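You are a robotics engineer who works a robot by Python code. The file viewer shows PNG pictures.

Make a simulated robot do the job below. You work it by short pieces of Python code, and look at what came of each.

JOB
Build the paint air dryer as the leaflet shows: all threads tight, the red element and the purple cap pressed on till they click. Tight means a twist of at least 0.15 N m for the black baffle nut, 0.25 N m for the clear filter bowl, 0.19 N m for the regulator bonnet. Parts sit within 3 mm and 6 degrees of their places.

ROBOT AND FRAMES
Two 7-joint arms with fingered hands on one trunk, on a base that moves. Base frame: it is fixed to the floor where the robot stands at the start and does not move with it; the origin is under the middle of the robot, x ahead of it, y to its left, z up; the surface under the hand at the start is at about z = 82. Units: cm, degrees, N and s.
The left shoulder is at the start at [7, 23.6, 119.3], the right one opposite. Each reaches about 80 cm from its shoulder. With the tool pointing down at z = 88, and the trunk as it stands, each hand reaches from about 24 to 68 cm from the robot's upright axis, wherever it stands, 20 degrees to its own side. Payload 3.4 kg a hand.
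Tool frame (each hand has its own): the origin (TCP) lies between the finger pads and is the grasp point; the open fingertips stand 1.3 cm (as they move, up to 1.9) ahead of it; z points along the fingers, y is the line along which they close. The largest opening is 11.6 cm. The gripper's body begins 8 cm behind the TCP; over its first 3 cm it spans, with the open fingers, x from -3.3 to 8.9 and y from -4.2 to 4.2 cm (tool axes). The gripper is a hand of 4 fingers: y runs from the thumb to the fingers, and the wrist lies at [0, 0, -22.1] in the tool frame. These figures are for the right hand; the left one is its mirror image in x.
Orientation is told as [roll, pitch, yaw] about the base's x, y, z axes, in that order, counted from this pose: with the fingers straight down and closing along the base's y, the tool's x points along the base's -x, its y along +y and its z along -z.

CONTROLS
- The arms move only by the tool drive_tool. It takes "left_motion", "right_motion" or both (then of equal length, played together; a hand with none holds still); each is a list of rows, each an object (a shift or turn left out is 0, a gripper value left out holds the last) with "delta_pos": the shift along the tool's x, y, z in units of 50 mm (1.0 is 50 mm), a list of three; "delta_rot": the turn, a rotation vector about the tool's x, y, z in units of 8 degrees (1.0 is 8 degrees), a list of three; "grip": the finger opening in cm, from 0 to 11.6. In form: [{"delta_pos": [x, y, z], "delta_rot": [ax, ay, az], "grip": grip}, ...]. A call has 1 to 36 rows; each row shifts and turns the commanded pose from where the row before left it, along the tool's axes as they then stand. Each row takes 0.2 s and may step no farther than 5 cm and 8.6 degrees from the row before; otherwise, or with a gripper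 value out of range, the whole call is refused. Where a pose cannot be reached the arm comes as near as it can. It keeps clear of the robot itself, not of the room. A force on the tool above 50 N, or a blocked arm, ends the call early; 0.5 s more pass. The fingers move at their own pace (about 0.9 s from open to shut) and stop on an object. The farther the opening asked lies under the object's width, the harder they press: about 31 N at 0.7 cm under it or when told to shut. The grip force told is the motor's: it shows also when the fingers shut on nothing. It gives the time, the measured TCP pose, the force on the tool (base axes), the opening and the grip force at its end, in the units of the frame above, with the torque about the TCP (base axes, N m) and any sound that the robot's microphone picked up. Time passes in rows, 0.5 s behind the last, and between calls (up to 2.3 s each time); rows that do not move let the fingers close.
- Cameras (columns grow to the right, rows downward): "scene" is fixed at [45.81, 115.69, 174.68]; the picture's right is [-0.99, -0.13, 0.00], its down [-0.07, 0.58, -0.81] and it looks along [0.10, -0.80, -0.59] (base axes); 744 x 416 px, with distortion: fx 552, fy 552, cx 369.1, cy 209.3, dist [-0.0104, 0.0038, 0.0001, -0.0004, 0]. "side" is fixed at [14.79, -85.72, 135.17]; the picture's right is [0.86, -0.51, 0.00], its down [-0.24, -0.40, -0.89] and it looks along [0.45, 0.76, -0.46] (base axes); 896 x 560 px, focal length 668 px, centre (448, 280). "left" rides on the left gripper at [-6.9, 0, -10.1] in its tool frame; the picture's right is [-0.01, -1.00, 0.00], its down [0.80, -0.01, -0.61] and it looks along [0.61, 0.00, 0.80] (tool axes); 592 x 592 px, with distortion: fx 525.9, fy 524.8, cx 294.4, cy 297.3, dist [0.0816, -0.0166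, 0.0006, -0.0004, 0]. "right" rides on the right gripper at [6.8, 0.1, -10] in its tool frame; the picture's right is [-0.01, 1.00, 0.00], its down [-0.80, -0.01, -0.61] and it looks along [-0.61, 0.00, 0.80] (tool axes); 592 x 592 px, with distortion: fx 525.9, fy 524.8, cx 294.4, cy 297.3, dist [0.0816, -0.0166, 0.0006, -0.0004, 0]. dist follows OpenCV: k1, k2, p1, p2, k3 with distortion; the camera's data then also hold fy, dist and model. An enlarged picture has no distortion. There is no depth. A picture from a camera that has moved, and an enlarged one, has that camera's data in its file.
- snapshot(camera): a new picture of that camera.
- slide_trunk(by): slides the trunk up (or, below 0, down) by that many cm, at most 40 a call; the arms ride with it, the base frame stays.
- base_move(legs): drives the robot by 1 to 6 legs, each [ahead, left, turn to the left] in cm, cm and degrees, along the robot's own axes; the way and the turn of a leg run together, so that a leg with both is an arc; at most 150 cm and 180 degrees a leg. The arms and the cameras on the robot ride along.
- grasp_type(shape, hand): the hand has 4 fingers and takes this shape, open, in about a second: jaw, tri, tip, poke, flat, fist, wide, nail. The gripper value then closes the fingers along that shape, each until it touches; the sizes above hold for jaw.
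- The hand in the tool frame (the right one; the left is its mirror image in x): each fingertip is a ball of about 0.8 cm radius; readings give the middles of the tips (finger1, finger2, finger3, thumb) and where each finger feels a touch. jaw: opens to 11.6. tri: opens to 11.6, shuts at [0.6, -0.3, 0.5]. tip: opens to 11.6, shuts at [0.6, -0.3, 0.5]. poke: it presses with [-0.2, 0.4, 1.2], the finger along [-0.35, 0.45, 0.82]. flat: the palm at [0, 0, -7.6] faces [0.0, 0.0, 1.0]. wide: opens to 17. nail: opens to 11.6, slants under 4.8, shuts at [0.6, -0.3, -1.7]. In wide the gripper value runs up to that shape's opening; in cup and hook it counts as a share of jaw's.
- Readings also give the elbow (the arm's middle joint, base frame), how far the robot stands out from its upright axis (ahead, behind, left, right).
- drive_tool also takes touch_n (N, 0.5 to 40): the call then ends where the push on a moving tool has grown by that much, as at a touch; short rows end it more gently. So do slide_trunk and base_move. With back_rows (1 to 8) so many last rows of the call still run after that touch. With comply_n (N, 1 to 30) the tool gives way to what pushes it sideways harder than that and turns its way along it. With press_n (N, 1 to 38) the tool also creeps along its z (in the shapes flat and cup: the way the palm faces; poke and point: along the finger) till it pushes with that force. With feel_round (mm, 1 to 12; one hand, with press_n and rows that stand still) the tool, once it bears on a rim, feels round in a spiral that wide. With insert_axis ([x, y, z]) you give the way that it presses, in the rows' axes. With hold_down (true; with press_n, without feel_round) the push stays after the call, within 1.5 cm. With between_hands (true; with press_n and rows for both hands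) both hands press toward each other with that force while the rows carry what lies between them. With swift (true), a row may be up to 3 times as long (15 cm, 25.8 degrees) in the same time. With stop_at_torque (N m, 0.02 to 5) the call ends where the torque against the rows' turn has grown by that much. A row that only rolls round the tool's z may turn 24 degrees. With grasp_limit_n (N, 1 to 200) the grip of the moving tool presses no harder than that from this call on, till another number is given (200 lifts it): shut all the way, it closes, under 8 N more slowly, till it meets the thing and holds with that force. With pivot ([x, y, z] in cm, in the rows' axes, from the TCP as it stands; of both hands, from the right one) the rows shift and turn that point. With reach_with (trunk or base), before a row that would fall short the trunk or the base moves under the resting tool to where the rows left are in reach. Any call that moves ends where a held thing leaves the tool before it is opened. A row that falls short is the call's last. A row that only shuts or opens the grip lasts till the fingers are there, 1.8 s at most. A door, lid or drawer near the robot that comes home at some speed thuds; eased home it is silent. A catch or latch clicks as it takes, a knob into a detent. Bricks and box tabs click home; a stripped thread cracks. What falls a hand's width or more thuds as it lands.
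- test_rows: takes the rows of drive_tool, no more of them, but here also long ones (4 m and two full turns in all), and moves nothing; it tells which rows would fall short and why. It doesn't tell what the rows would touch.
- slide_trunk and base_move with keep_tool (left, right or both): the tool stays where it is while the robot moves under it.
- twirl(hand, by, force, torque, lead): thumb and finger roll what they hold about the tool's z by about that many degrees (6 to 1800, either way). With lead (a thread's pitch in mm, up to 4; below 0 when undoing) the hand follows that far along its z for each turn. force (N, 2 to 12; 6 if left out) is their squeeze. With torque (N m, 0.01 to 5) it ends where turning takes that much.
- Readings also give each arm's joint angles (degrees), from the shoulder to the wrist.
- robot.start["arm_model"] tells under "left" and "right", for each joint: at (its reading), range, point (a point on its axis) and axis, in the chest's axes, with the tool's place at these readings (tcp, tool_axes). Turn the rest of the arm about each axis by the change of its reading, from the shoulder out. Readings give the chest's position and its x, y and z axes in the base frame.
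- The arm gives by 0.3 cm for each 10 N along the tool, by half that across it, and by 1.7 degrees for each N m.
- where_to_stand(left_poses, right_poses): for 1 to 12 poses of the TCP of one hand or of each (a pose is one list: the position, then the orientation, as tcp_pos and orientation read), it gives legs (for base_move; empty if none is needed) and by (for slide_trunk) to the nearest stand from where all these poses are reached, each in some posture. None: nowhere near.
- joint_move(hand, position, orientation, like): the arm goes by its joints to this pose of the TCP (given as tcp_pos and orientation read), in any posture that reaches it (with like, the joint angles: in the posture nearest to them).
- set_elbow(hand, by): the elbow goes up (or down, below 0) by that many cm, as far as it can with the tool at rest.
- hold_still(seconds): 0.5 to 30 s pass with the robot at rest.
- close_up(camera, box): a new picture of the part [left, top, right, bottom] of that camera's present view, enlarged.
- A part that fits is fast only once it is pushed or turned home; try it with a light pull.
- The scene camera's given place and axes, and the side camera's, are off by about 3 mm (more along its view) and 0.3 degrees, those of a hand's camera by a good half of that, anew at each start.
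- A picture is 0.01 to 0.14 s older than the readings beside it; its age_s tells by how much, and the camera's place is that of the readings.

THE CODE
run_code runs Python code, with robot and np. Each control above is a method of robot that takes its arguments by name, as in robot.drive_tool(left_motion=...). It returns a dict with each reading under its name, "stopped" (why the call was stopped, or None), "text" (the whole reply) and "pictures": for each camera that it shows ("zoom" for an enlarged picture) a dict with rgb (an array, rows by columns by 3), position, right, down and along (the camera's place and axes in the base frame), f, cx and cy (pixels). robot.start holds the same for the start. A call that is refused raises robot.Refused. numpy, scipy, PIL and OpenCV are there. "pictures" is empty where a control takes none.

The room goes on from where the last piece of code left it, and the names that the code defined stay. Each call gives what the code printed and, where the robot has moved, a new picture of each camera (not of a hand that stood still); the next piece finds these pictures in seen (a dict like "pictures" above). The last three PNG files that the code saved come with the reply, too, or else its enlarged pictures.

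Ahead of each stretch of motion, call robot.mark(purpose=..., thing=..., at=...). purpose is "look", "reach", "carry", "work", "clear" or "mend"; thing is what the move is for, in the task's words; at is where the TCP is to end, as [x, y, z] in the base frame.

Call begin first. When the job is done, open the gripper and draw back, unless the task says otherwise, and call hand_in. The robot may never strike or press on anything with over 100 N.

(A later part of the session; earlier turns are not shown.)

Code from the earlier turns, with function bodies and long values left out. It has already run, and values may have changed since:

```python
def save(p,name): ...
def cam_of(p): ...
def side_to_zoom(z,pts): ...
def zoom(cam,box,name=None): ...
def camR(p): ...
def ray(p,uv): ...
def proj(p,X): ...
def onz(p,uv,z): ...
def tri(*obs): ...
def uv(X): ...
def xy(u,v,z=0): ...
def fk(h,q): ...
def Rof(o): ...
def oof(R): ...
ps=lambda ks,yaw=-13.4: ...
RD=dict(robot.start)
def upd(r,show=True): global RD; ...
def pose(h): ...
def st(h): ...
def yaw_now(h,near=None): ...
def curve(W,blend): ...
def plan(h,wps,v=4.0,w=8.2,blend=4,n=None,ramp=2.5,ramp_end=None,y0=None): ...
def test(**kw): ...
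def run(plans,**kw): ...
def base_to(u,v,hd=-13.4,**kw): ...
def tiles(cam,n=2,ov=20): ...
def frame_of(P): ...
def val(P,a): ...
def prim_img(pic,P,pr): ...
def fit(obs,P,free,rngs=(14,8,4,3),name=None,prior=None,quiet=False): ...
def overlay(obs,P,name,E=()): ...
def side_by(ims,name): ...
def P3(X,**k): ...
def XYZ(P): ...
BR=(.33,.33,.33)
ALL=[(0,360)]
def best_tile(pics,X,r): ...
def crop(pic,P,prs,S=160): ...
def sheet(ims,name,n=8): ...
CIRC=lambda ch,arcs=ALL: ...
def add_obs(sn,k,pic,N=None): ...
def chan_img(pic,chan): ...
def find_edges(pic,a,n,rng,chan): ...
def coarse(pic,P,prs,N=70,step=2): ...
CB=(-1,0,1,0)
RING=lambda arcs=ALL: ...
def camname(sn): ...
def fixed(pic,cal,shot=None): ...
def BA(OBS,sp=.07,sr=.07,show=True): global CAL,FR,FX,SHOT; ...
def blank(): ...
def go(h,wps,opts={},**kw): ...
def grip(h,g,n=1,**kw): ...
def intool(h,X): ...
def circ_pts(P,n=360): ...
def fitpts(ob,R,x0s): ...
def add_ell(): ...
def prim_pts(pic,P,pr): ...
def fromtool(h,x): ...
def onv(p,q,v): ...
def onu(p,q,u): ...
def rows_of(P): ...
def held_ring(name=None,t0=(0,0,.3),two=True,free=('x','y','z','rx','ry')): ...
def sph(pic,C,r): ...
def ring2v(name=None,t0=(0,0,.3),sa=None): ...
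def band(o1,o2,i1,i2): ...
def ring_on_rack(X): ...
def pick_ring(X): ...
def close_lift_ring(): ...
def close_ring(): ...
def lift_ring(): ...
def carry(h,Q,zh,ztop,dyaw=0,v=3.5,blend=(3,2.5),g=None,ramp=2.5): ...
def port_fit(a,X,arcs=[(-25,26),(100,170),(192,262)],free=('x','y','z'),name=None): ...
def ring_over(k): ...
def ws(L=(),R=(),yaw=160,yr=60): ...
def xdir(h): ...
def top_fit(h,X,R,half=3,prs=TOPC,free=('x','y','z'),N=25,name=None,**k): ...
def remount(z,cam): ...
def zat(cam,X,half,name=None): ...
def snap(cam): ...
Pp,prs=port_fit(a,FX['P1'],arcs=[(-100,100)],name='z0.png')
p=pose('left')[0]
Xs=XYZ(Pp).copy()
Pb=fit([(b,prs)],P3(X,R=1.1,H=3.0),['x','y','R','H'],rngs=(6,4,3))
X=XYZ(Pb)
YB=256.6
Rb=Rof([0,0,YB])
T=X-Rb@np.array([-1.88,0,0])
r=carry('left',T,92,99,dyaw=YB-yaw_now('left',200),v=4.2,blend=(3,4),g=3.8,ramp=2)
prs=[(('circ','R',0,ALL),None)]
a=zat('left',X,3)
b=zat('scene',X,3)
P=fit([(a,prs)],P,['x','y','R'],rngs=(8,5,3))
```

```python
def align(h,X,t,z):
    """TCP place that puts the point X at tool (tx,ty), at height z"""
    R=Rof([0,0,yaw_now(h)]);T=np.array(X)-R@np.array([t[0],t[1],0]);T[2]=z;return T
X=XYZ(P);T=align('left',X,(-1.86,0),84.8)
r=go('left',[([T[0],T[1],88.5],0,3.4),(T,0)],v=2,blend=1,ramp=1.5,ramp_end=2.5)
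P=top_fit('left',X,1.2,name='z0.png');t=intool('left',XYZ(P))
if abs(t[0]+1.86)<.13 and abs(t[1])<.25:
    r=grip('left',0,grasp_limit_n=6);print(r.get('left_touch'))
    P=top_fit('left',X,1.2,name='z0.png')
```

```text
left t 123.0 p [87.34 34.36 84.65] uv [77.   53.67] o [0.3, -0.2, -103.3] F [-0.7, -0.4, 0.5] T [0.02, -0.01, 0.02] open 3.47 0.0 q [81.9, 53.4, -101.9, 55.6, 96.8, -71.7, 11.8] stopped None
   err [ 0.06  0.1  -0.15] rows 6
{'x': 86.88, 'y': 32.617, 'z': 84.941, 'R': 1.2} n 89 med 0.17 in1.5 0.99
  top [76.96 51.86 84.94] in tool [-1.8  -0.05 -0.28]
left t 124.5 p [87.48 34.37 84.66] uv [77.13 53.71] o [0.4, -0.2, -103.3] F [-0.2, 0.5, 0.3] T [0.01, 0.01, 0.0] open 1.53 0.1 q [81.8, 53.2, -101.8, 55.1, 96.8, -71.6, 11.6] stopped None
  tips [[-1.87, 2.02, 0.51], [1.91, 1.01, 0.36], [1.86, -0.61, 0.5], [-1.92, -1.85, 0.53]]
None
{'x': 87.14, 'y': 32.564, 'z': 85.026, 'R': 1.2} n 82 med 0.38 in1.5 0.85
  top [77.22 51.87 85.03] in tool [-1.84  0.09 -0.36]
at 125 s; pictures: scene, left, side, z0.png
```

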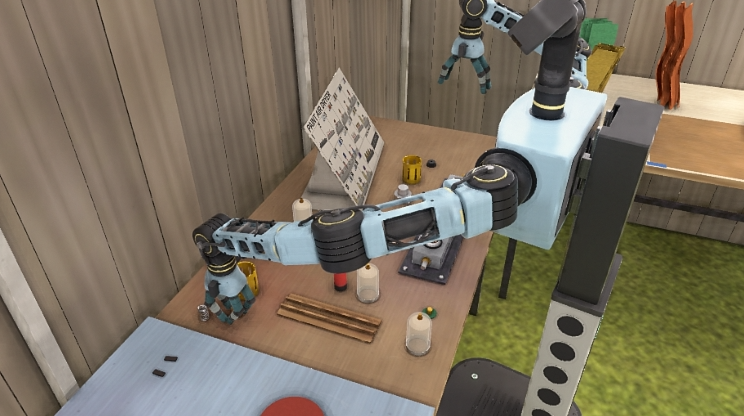

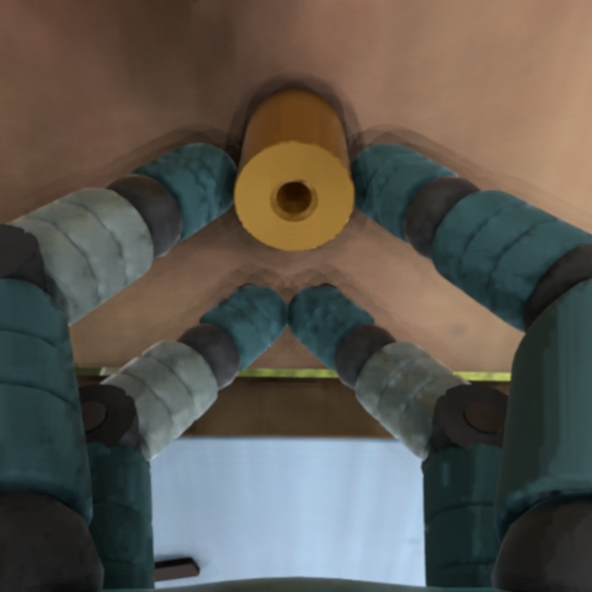

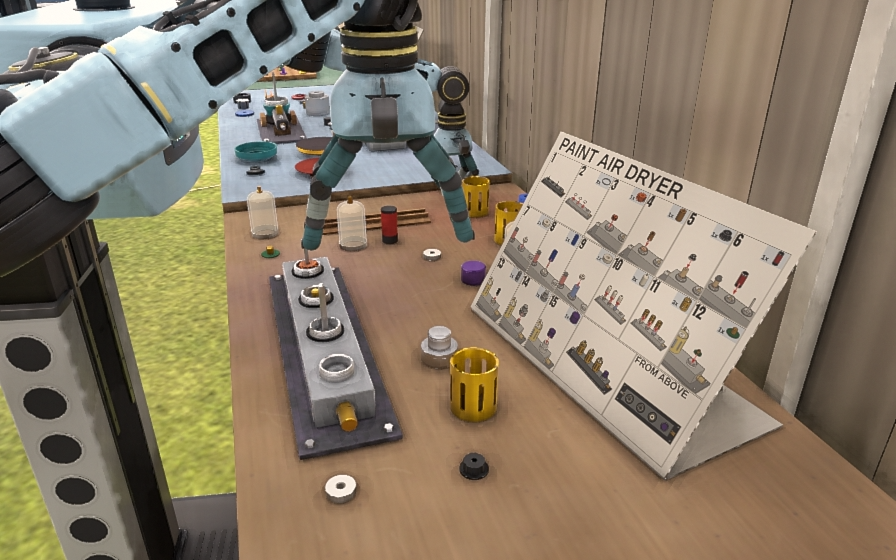

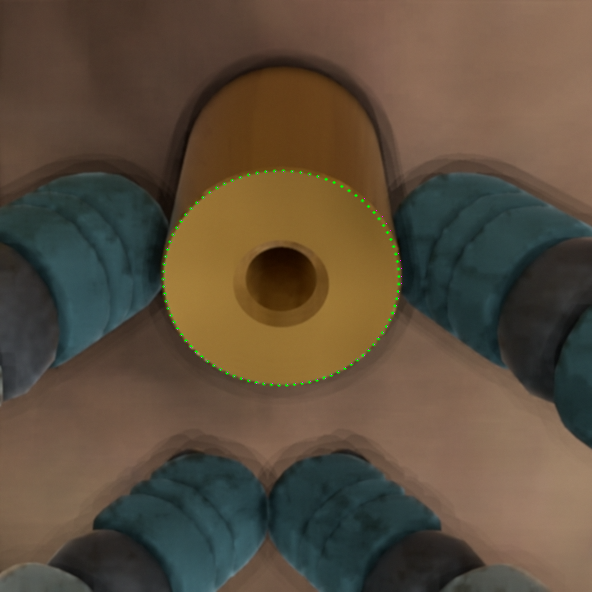

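```python
r=upd(robot.hold_still(seconds=0.8));st('left');print(RD['left_fingertips'],r.get('left_touch'));blank()
```

```text
left t 125.4 p [87.49 34.36 84.63] uv [77.15 53.7 ] o [0.4, -0.2, -103.3] F [0.2, 0.4, -0.2] T [0.02, 0.02, 0.02] open 1.2 5.7 q [81.7, 53.2, -101.9, 55.1, 96.8, -71.6, 11.6] stopped None
[[-1.93, 1.86, 0.38], [1.89, 0.73, 0.45], [1.94, -0.38, 0.48], [-1.86, -1.67, 0.36]] [[-1.84, 1.31, 0.42], None, None, [-2.04, -1.02, 0.38]]
at 125 s; pictures: scene, side, n.png
```

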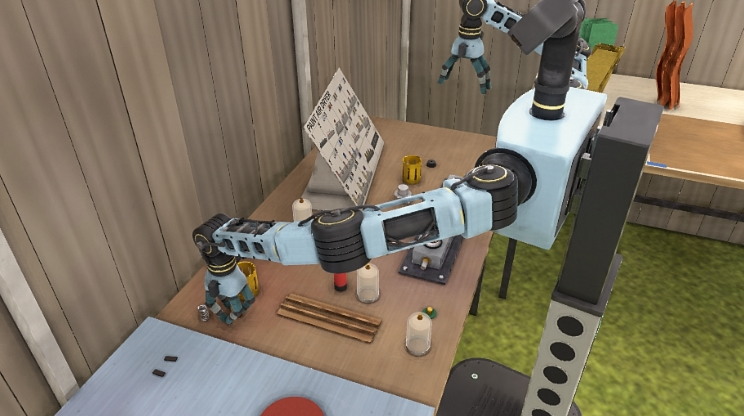

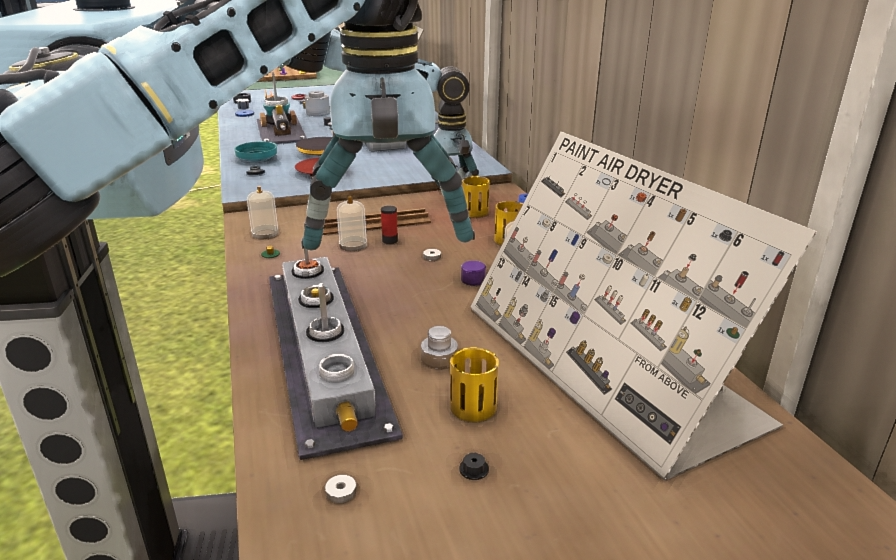

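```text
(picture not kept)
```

```python
robot.mark(purpose="carry",thing="brown element",at=[44.5,8.7,91.1])
p=pose('left')[0]
r=go('left',[(p+[0,0,3],0)],v=1.2,ramp=2,ramp_end=1);print(r.get('left_touch'))
def cyl_fit(h,t,R,H,ch=None,top=None,name=None,half=3,side=(-.15,-.95),bot=[(-70,70)],tarcs=ALL,N=20,tilt=True):
    X=fromtool(h,t);a=zat(h,X+[0,0,-H/2],half)
    prs=[(('circ','R',0,tarcs),top),(('circ','R',lambda P:-P['H'],bot),ch),(('side','R',side[0]*H,side[1]*H,(1,-1)),ch)]
    P=coarse(a,P3(X,R=R,H=H,rx=0,ry=0),prs[:1],N=N)
    P=fit([(a,prs[:1])],P,['x','y','z'],rngs=(8,5),quiet=True)
    P=fit([(a,prs)],P,['x','y','z']+(['rx','ry'] if tilt else []),rngs=(10,6,3),name=name)
    Xt,Rm=frame_of(P);P['_bot']=Xt-H*Rm[:,2]
    print('  top in tool',intool(h,Xt),'bottom',intool(h,P['_bot']),uv(P['_bot']));return P
P=cyl_fit('left',[-1.85,.1,-.45],1.195,3.0,side=(-.6,-.95));HT=intool('left',XYZ(P))
if abs(HT[2]+.4)<.3:
    Q=xy(41.32,16.92,88.35)
    T=align('left',Q,HT,0)
    r=carry('left',T,92.75+1.0+3.0+HT[2],100,v=4,blend=(4,2),ramp=2.5)
    P=cyl_fit('left',HT,1.195,3.0,ch=(1,0,-1),side=(-.6,-.95),name='z0.png')
    Pp,prs=port_fit(zat('left',Q,3),Q,arcs=[(-110,110)],name='z1.png');print('offset',uv(XYZ(Pp)-P['_bot']))
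    side_by([zat('right',Q+[0,0,5],3),zat('side',Q+[0,0,5],3)],'z2.png')
```

```text
left t 127.1 p [87.27 34.52 87.56] uv [76.89 53.8 ] o [-0.4, 0.2, -103.3] F [0.0, -0.7, -0.2] T [0.0, 0.02, -0.03] open 1.1 5.6 q [84.9, 54.8, -101.0, 57.6, 95.6, -75.9, 12.7] stopped None
   err [-0.22  0.16 -0.07] rows 5
[[-1.78, 1.23, 0.39], None, None, [-1.99, -1.03, 0.48]]
{'x': 86.944, 'y': 32.627, 'z': 88.073, 'R': 1.195, 'H': 3.0, 'rx': -0.5, 'ry': 0.681} n 163 med 0.39 in1.5 0.92
  top in tool [-1.92  0.11 -0.52] bottom [-1.96  0.11  2.48] [76.99 51.85 85.07]
left t 132.3 p [44.46  8.66 96.18] uv [41.24 18.73] o [0.2, 0.0, -103.2] F [0.2, 0.7, -0.6] T [0.0, -0.01, 0.05] open 1.1 5.9 q [99.7, 29.5, -98.9, 138.6, 92.3, -81.0, 118.4] stopped None
   err [ 0.01 -0.11 -0.05] rows 19
{'x': 44.137, 'y': 6.743, 'z': 96.704, 'R': 1.195, 'H': 3.0, 'rx': -0.314, 'ry': -0.011} n 135 med 0.33 in1.5 0.9
  top in tool [-1.94  0.12 -0.52] bottom [-1.96  0.12  2.48] [41.38 16.77 93.7 ]
{'x': 44.311, 'y': 6.948, 'z': 88.376, 'R': 2.0} n 55 med 0.16 in1.5 1.0
port [41.49 17.03 88.38]
offset [ 0.12  0.26 -5.33]
at 132 s; pictures: scene, left, side, z0.png, z1.png, z2.png
```

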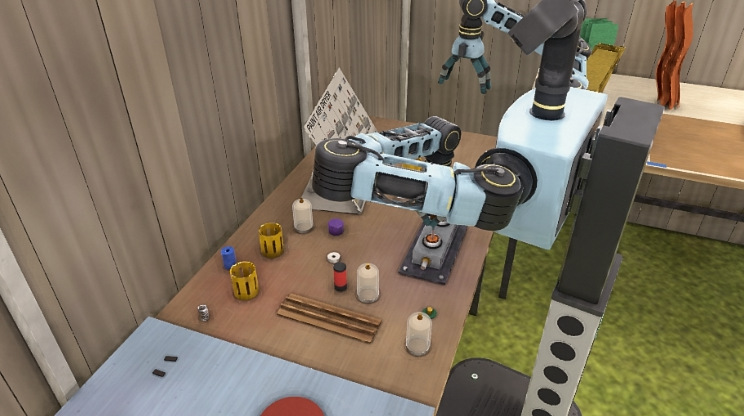

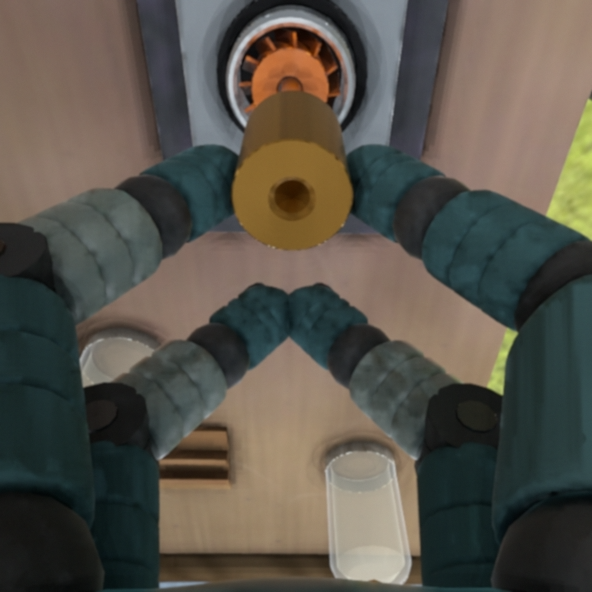

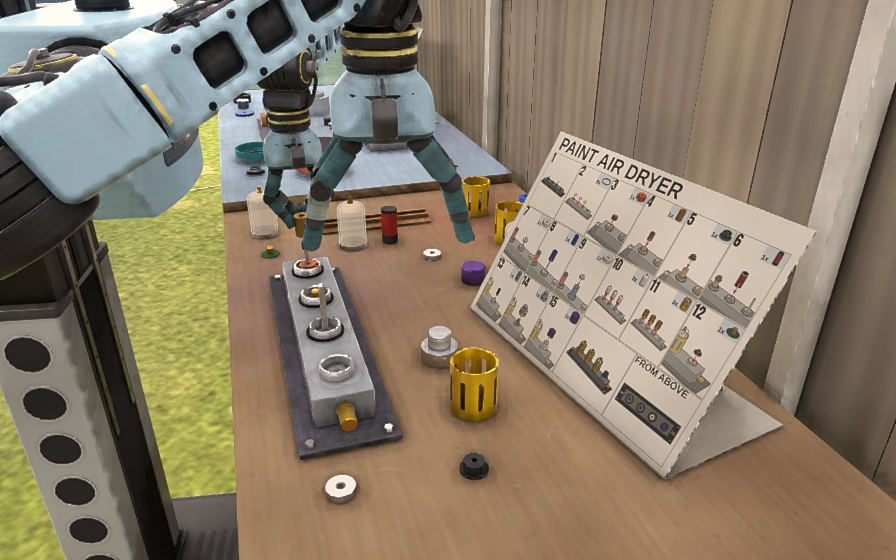

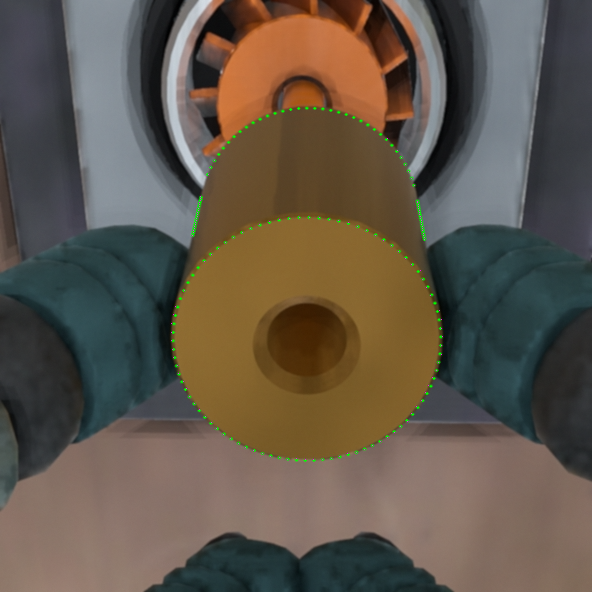

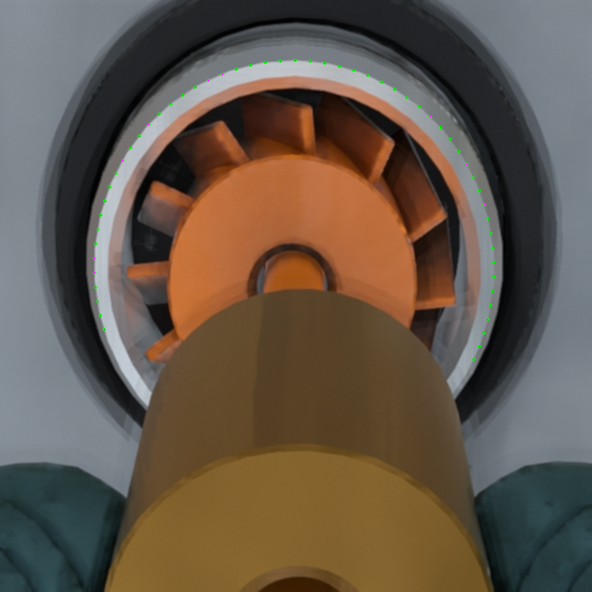

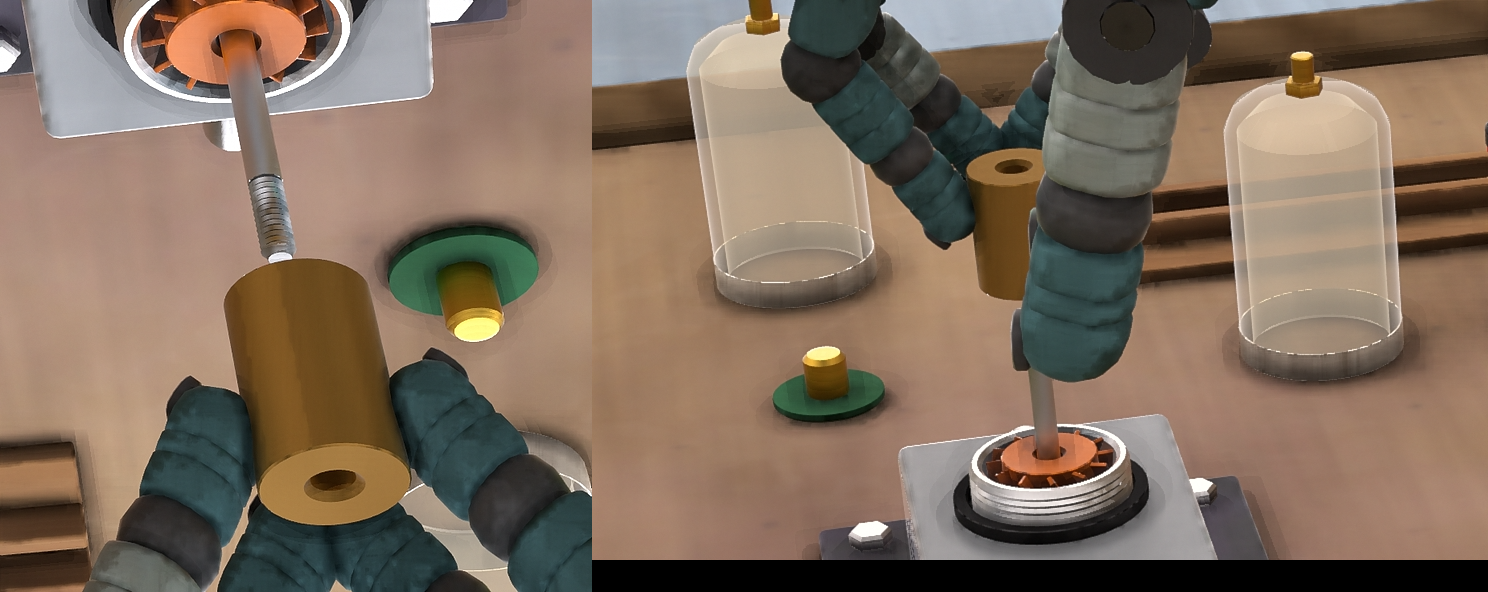

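```python
p=pose('left')[0];T=p+XYZ(Pp)-P['_bot'];T[2]=90.85
r=go('left',[([T[0],T[1],95.8],0),(T,0)],v=.5,blend=.15,ramp=1,ramp_end=1,opts=dict(touch_n=3));print(r.get('left_touch'))
P=cyl_fit('left',HT,1.195,3.0,ch=None,side=(-.6,-.95),tarcs=[(-150,150)],name='z0.png')
if abs(P['_bot'][2]-88.45)<.3 and abs(P['rx'])<4 and abs(P['ry'])<4:
    robot.mark(purpose="clear",thing="brown element",at=list(pose('left')[0]))
    r=grip('left',4.0)
    P=top_fit('left',XYZ(P),1.195,prs=[(('circ','R',0,[(-150,150)]),None)])
side_by([zat('right',Q+[0,0,2],3),zat('right',[45.8,-39.8,83.5],2.5)],'z1.png')
```

```text
left t 135.3 p [44.61  8.93 91.36] uv [41.33 19.03] o [0.1, 0.0, -103.2] F [0.5, -1.7, -0.7] T [0.01, 0.03, 0.01] open 1.07 5.8 q [95.5, 29.1, -106.8, 137.8, 82.4, -77.1, 119.1] stopped stopped in row 12 (left hand): the force on the tool changed by as much as was asked; the commanded pose now lies on the row's line, as far along as the tool got
   err [-0.02  0.05  0.51] rows 12
[[-1.84, 1.27, 0.42], None, None, [-1.99, -0.96, 0.39]]
{'x': 44.25, 'y': 6.915, 'z': 91.958, 'R': 1.195, 'H': 3.0, 'rx': -1.012, 'ry': 0.083} n 136 med 0.35 in1.5 0.93
  top in tool [-2.04  0.11 -0.6 ] bottom [-2.1   0.11  2.4 ] [41.45 16.93 88.96]
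at 135 s; pictures: scene, left, side, z0.png, z1.png
```

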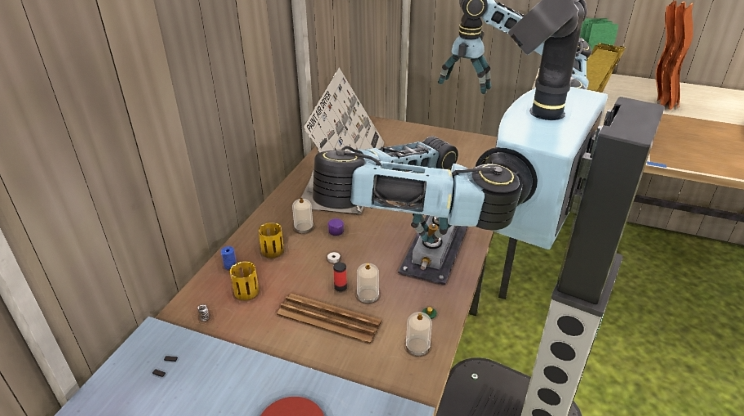

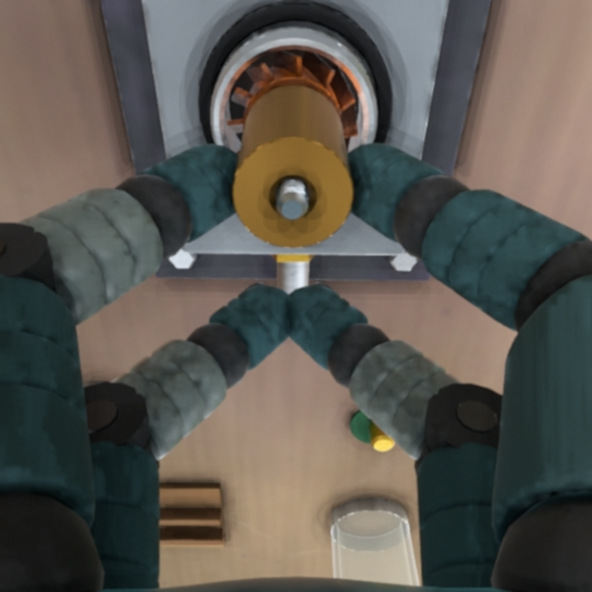

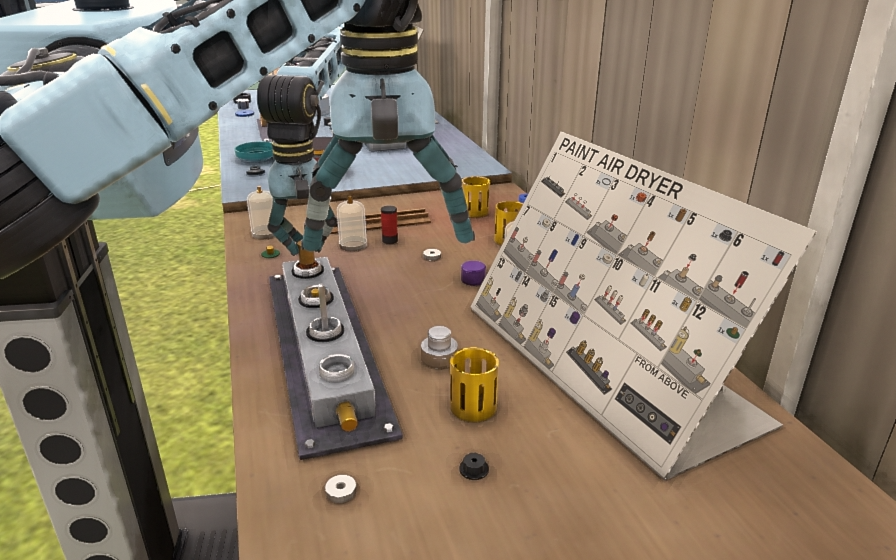

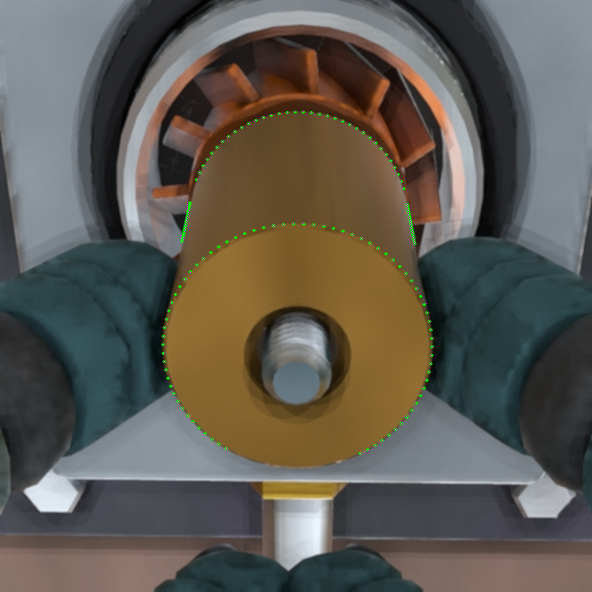

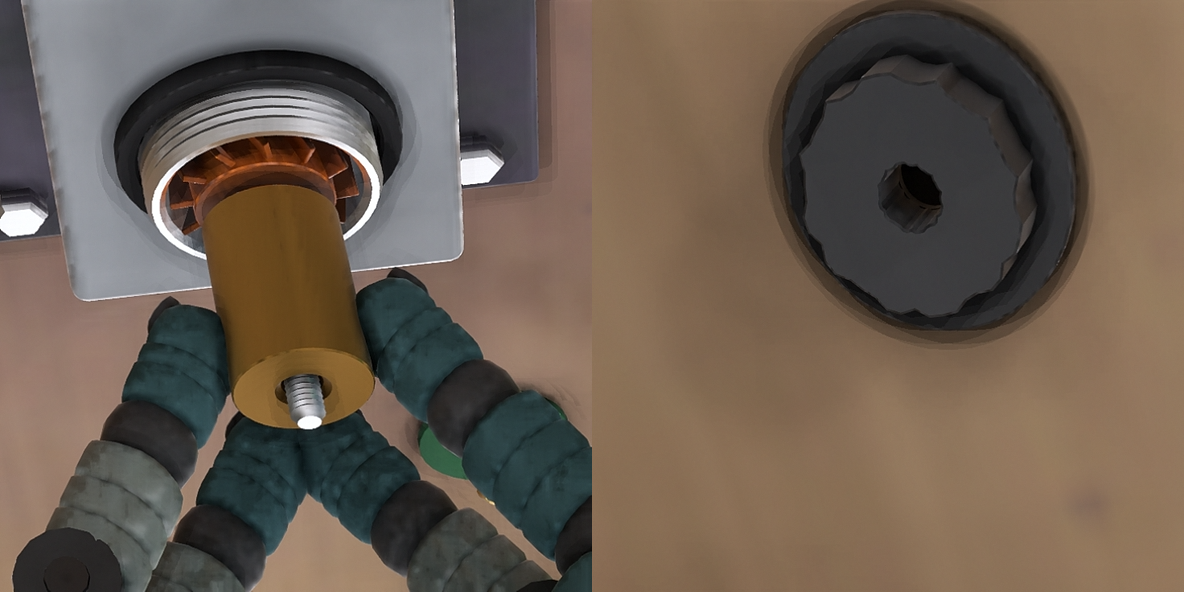

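```python
r=upd(robot.drive_tool(left_motion=[dict(delta_pos=[-.05/5,0,.25/5]),dict(delta_pos=[0,0,.15/5])]));st('left')
robot.mark(purpose="clear",thing="brown element",at=list(pose('left')[0]))
r=grip('left',4.2)
P=top_fit('left',[44.25,6.92,91.45],1.195,prs=[(('circ','R',0,[(-150,150)]),None)],name='z0.png')
a=zat('right',[45.8,-39.8,83.0],2.5);b=zat('side',[45.8,-39.8,83],2.5)
Xn,e=tri((a,proj(a,onz(a,(318,198),83.7))[0]),(b,proj(b,[45.8,-39.8,83.7])[0]))
side_by([a,b],'z1.png')
```

```text
left t 136.2 p [44.51  8.94 90.99] uv [41.23 19.01] o [0.1, 0.0, -103.2] F [-1.5, -1.9, 0.0] T [-0.03, 0.03, 0.01] open 1.07 6.2 q [95.1, 29.1, -107.2, 137.8, 81.7, -76.8, 119.1] stopped None
left t 137.3 p [44.46  9.04 91.09] uv [41.15 19.1 ] o [0.1, 0.0, -103.2] F [0.3, -0.3, 0.1] T [0.01, -0.02, 0.03] open 4.23 0.1 q [95.1, 29.1, -107.3, 137.8, 81.7, -76.9, 119.2] stopped None
  tips [[-1.83, 2.97, 0.39], [1.93, 2.8, 0.52], [1.91, -2.77, 0.53], [-1.9, -2.96, 0.51]]
{'x': 44.093, 'y': 7.03, 'z': 91.5, 'R': 1.195} n 68 med 0.41 in1.5 0.88
  top [41.26 17.06 91.5 ] in tool [-2.04  0.1  -0.41]
at 137 s; pictures: scene, left, side, z0.png, z1.png
```

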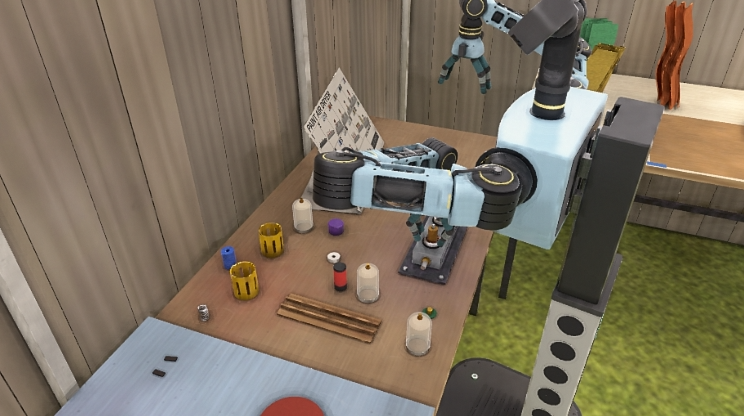

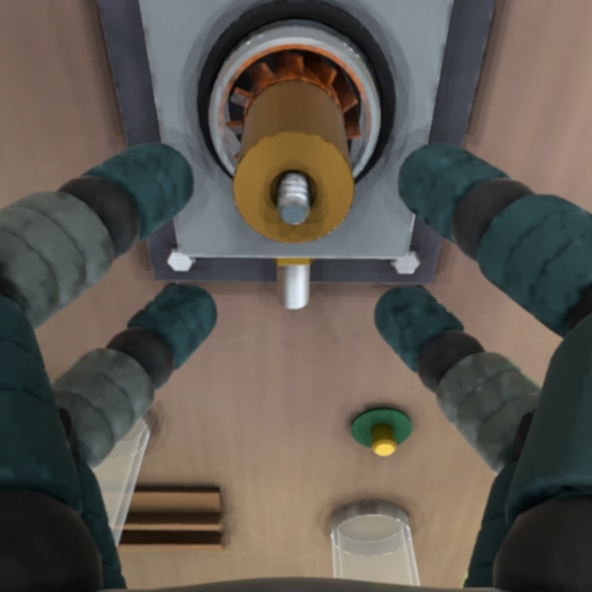

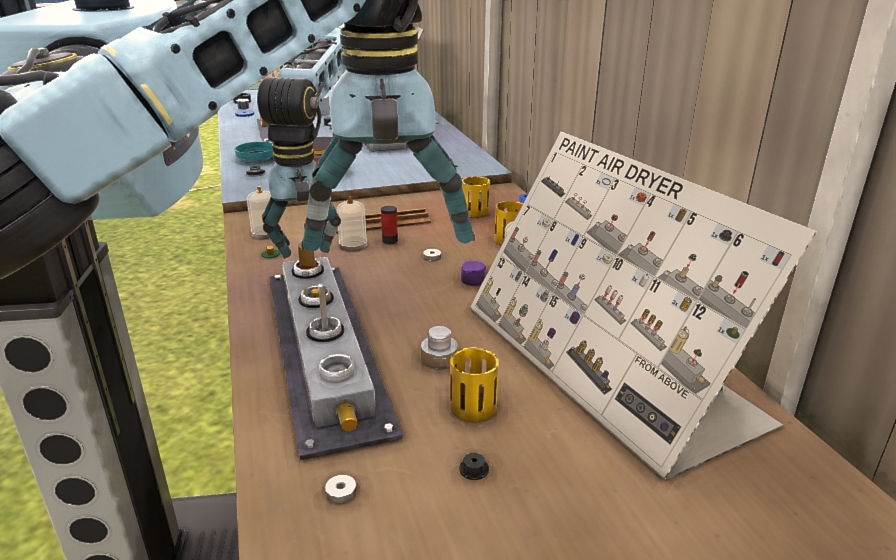

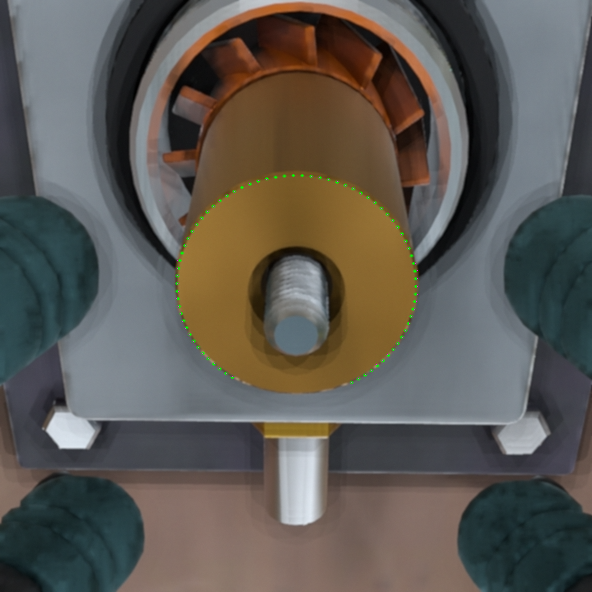

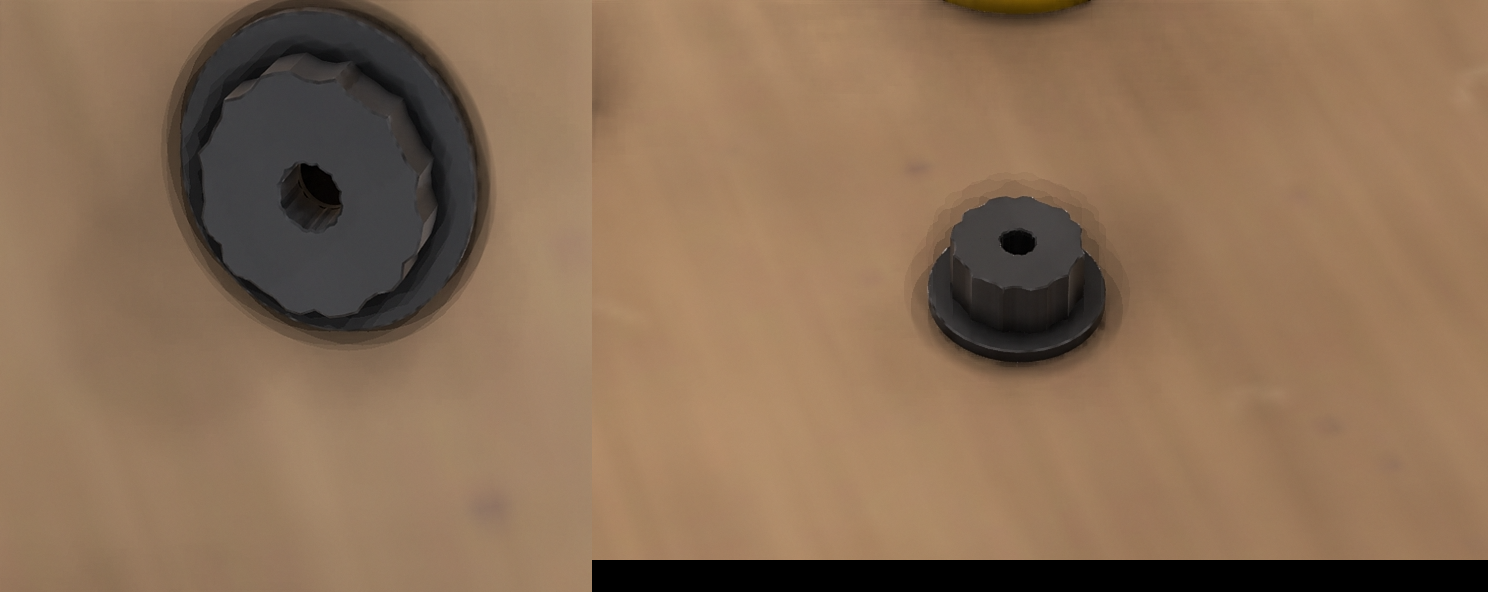

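```python
Xn,e=tri((a,(310,198)),(b,(425,241)));print(uv(Xn),e)
NUT=[(('circ','R',0,[(110,250)]),CB),(('circ','Rf',lambda P:-P['H'],[(-80,80)]),CB),(('circ','Rf',lambda P:-P['H']+.25,[(-100,-88),(88,100)]),CB)]
Pn=fit([(a,NUT[1:]),(b,NUT)],P3(Xn,R=1.18,Rf=1.6,H=1.5),['x','y','R','Rf','H'],name='z0.png');Xn=XYZ(Pn)
T=align('right',Xn,(1.9,0),89)
p=pose('left')[0]
PL=plan('left',[([p[0],p[1],100],0),(xy(60.5,35.4,103),-90.6,4.6)],v=4,blend=3,ramp=2)
PR=plan('right',[([T[0],T[1],97],0,3.6),(T,0)],v=4,blend=3,n=len(PL)-1,ramp=2,ramp_end=3)
print(test(left=PL,right=PR))
robot.mark(purpose="reach",thing="black baffle nut",at=[T[0],T[1],83.65])
r=run(dict(left=PL,right=PR))
save(zat('right',Xn,2.5),'z1.png')
```

```text
[ 53.84 -27.28  83.35] [0.01 0.01]
{'x': 46.049, 'y': -39.024, 'z': 83.352, 'R': 1.181, 'Rf': 1.638, 'H': 1.332} n 122 med 0.63 in1.5 0.8
every row is in reach
left fingertips at the last pose, as now bent (base frame): [[64.6, 17.8, 102.6], [68.4, 17.1, 102.5], [69.8, 22.6, 102.5], [66.1, 23.5, 102.5]]
right fingertips at the last pose, as now bent (base frame): [[40.0, -36.3, 88.6], [41.5, -32.9, 88.6], [53.6, -38.2, 88.6], [52.0, -41.7, 88.6]]
left t 141.0 p [ 67.28  20.29 103.02] uv [60.75 35.33] o [0.2, -0.2, 166.1] F [0.7, 0.4, -0.8] T [0.0, 0.02, 0.03] open 4.62 0.1 q [98.5, 64.9, -88.6, 116.7, 97.6, -96.4, -28.2] stopped None
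   err [ 0.22 -0.13  0.02] rows 15
right t 141.0 p [ 46.78 -37.19  89.12] uv [ 54.13 -25.34] o [-0.1, -0.2, 66.2] F [0.3, 1.3, -0.2] T [0.0, -0.01, 0.01] open 3.61 0.1 q [74.6, 70.6, -85.4, 100.4, 83.2, -80.9, -149.6] stopped None
   err [-0.04  0.1   0.12] rows 15
at 141 s; pictures: scene, right, left, side, z0.png, z1.png
```

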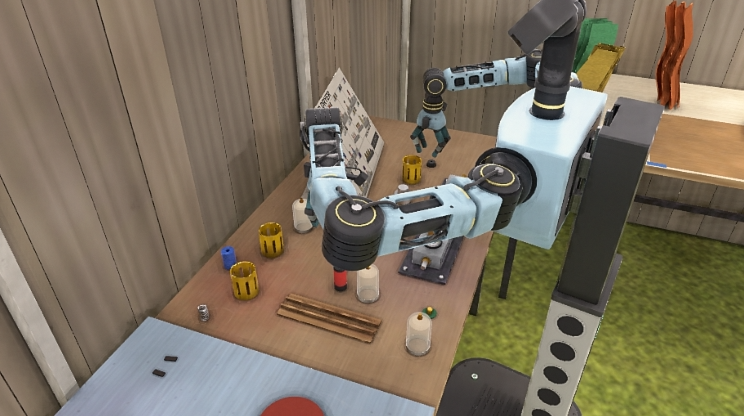

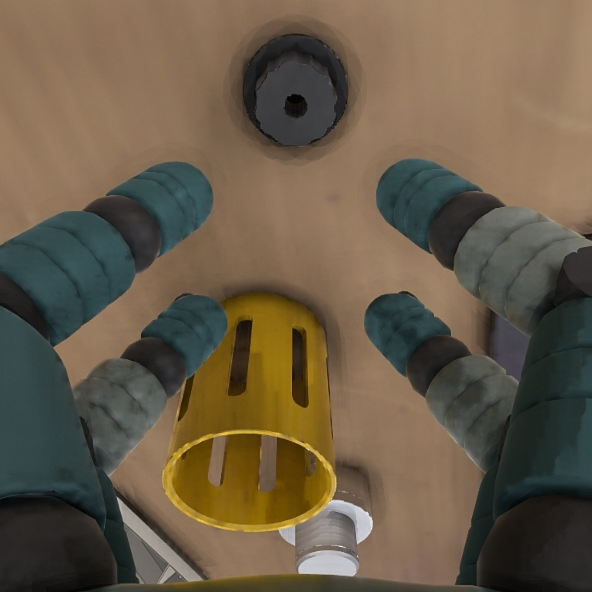

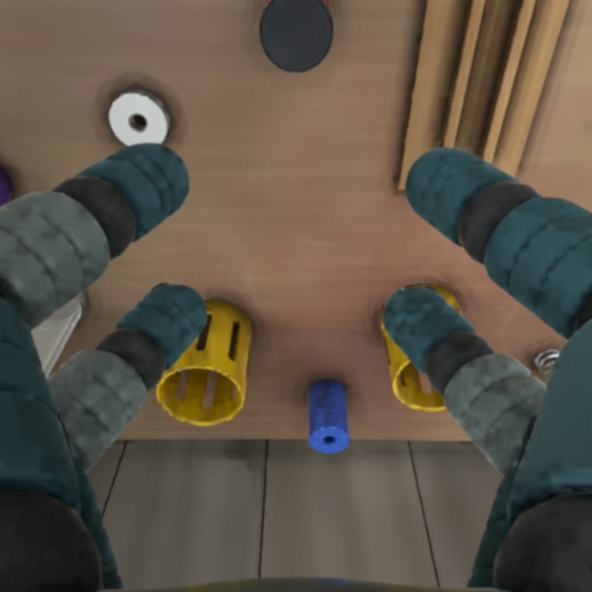

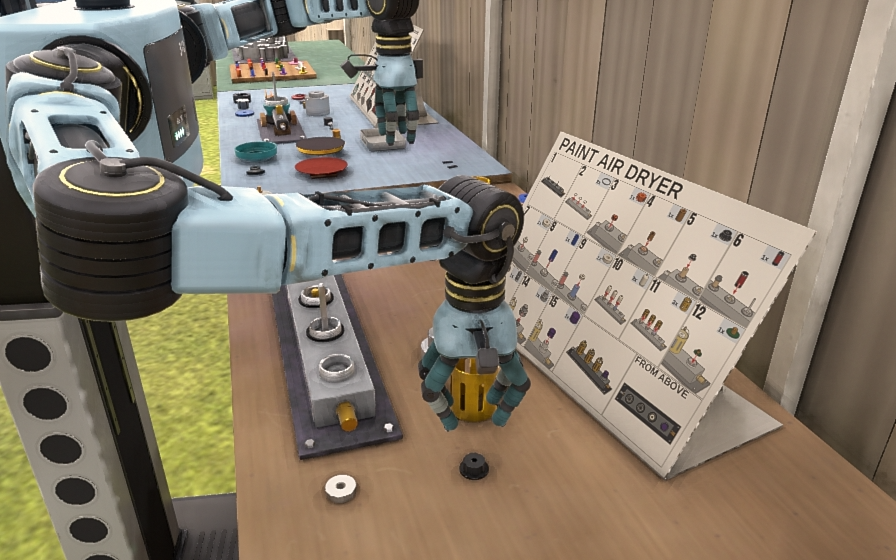

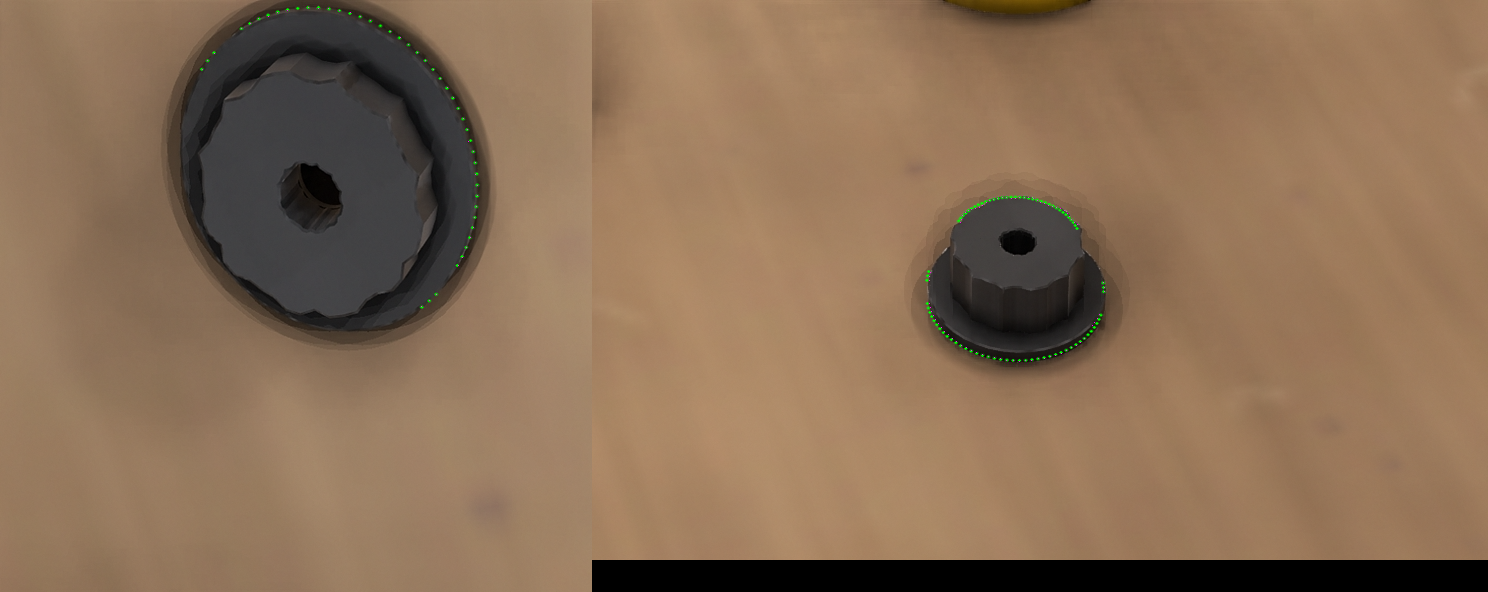

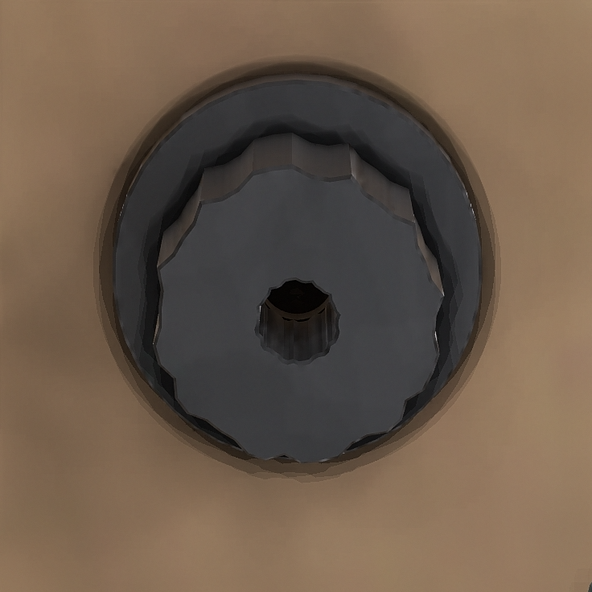

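```python
def nut_fit(X,name=None,ch=CB,free=('x','y','z'),top=None,extra={},N=20):
    a=zat('right',np.array(X)+[0,0,-.6],2.6)
    prs=[(('circ','Rf',lambda P:-P['H'],[(-60,62)]),ch),(('circ','R',0,[(120,240)] if top is None else top),None),(('circ','Rh',0,ALL),None)]
    P={**P3(X,R=1.15,Rf=1.61,H=1.33,Rh=.335,rx=0,ry=0),**extra};P=coarse(a,P,prs,N=N)
    P=fit([(a,prs)],P,list(free),rngs=(9,6,4),name=name)
    Xt,Rm=frame_of(P);P['_bot']=Xt-P['H']*Rm[:,2];print('  nut top',uv(Xt),'in tool',intool('right',Xt),'bottom',intool('right',P['_bot']));return P
P=nut_fit(Xn,free=('x','y','R','Rf','H','Rh'),top=ALL,name='z0.png')
Xn=XYZ(P);T=align('right',Xn,(1.92,0),83.62)
r=go('right',[([T[0],T[1],86],0),(T,0)],v=1.5,blend=1,ramp=1.5,ramp_end=2.5);print(RD['right_fingertips'],r.get('right_touch'))
P=nut_fit(Xn,free=('x','y','z'),top=ALL,name='z1.png',extra={k:P[k] for k in('R','Rf','H','Rh')})
```

```text
{'x': 45.918, 'y': -39.028, 'z': 83.352, 'R': 1.168, 'Rf': 1.662, 'H': 1.002, 'Rh': 0.34, 'rx': 0.0, 'ry': 0.0} n 181 med 1.21 in1.5 0.61
  nut top [ 53.71 -27.32  83.35] in tool [2.05 0.06 5.76] bottom [2.05 0.06 6.76]
right t 142.6 p [ 46.63 -37.25  83.64] uv [ 53.99 -25.43] o [0.2, 0.2, 66.1] F [0.1, 0.4, 0.2] T [0.0, -0.02, 0.04] open 3.61 0.1 q [68.9, 68.0, -87.6, 96.5, 79.8, -73.9, -149.8] stopped None
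   err [-0.06  0.02  0.02] rows 6
[[1.83, 2.64, 0.51], [-1.88, 2.6, 0.47], [-1.89, -2.61, 0.46], [1.86, -2.65, 0.42]] None
{'x': 45.927, 'y': -39.012, 'z': 83.383, 'R': 1.168, 'Rf': 1.662, 'H': 1.002, 'Rh': 0.34, 'rx': 0.0, 'ry': 0.0} n 182 med 1.15 in1.5 0.62
  nut top [ 53.72 -27.31  83.38] in tool [ 1.89 -0.07  0.26] bottom [ 1.89 -0.08  1.27]
at 143 s; pictures: scene, right, side, z0.png, z1.png
```

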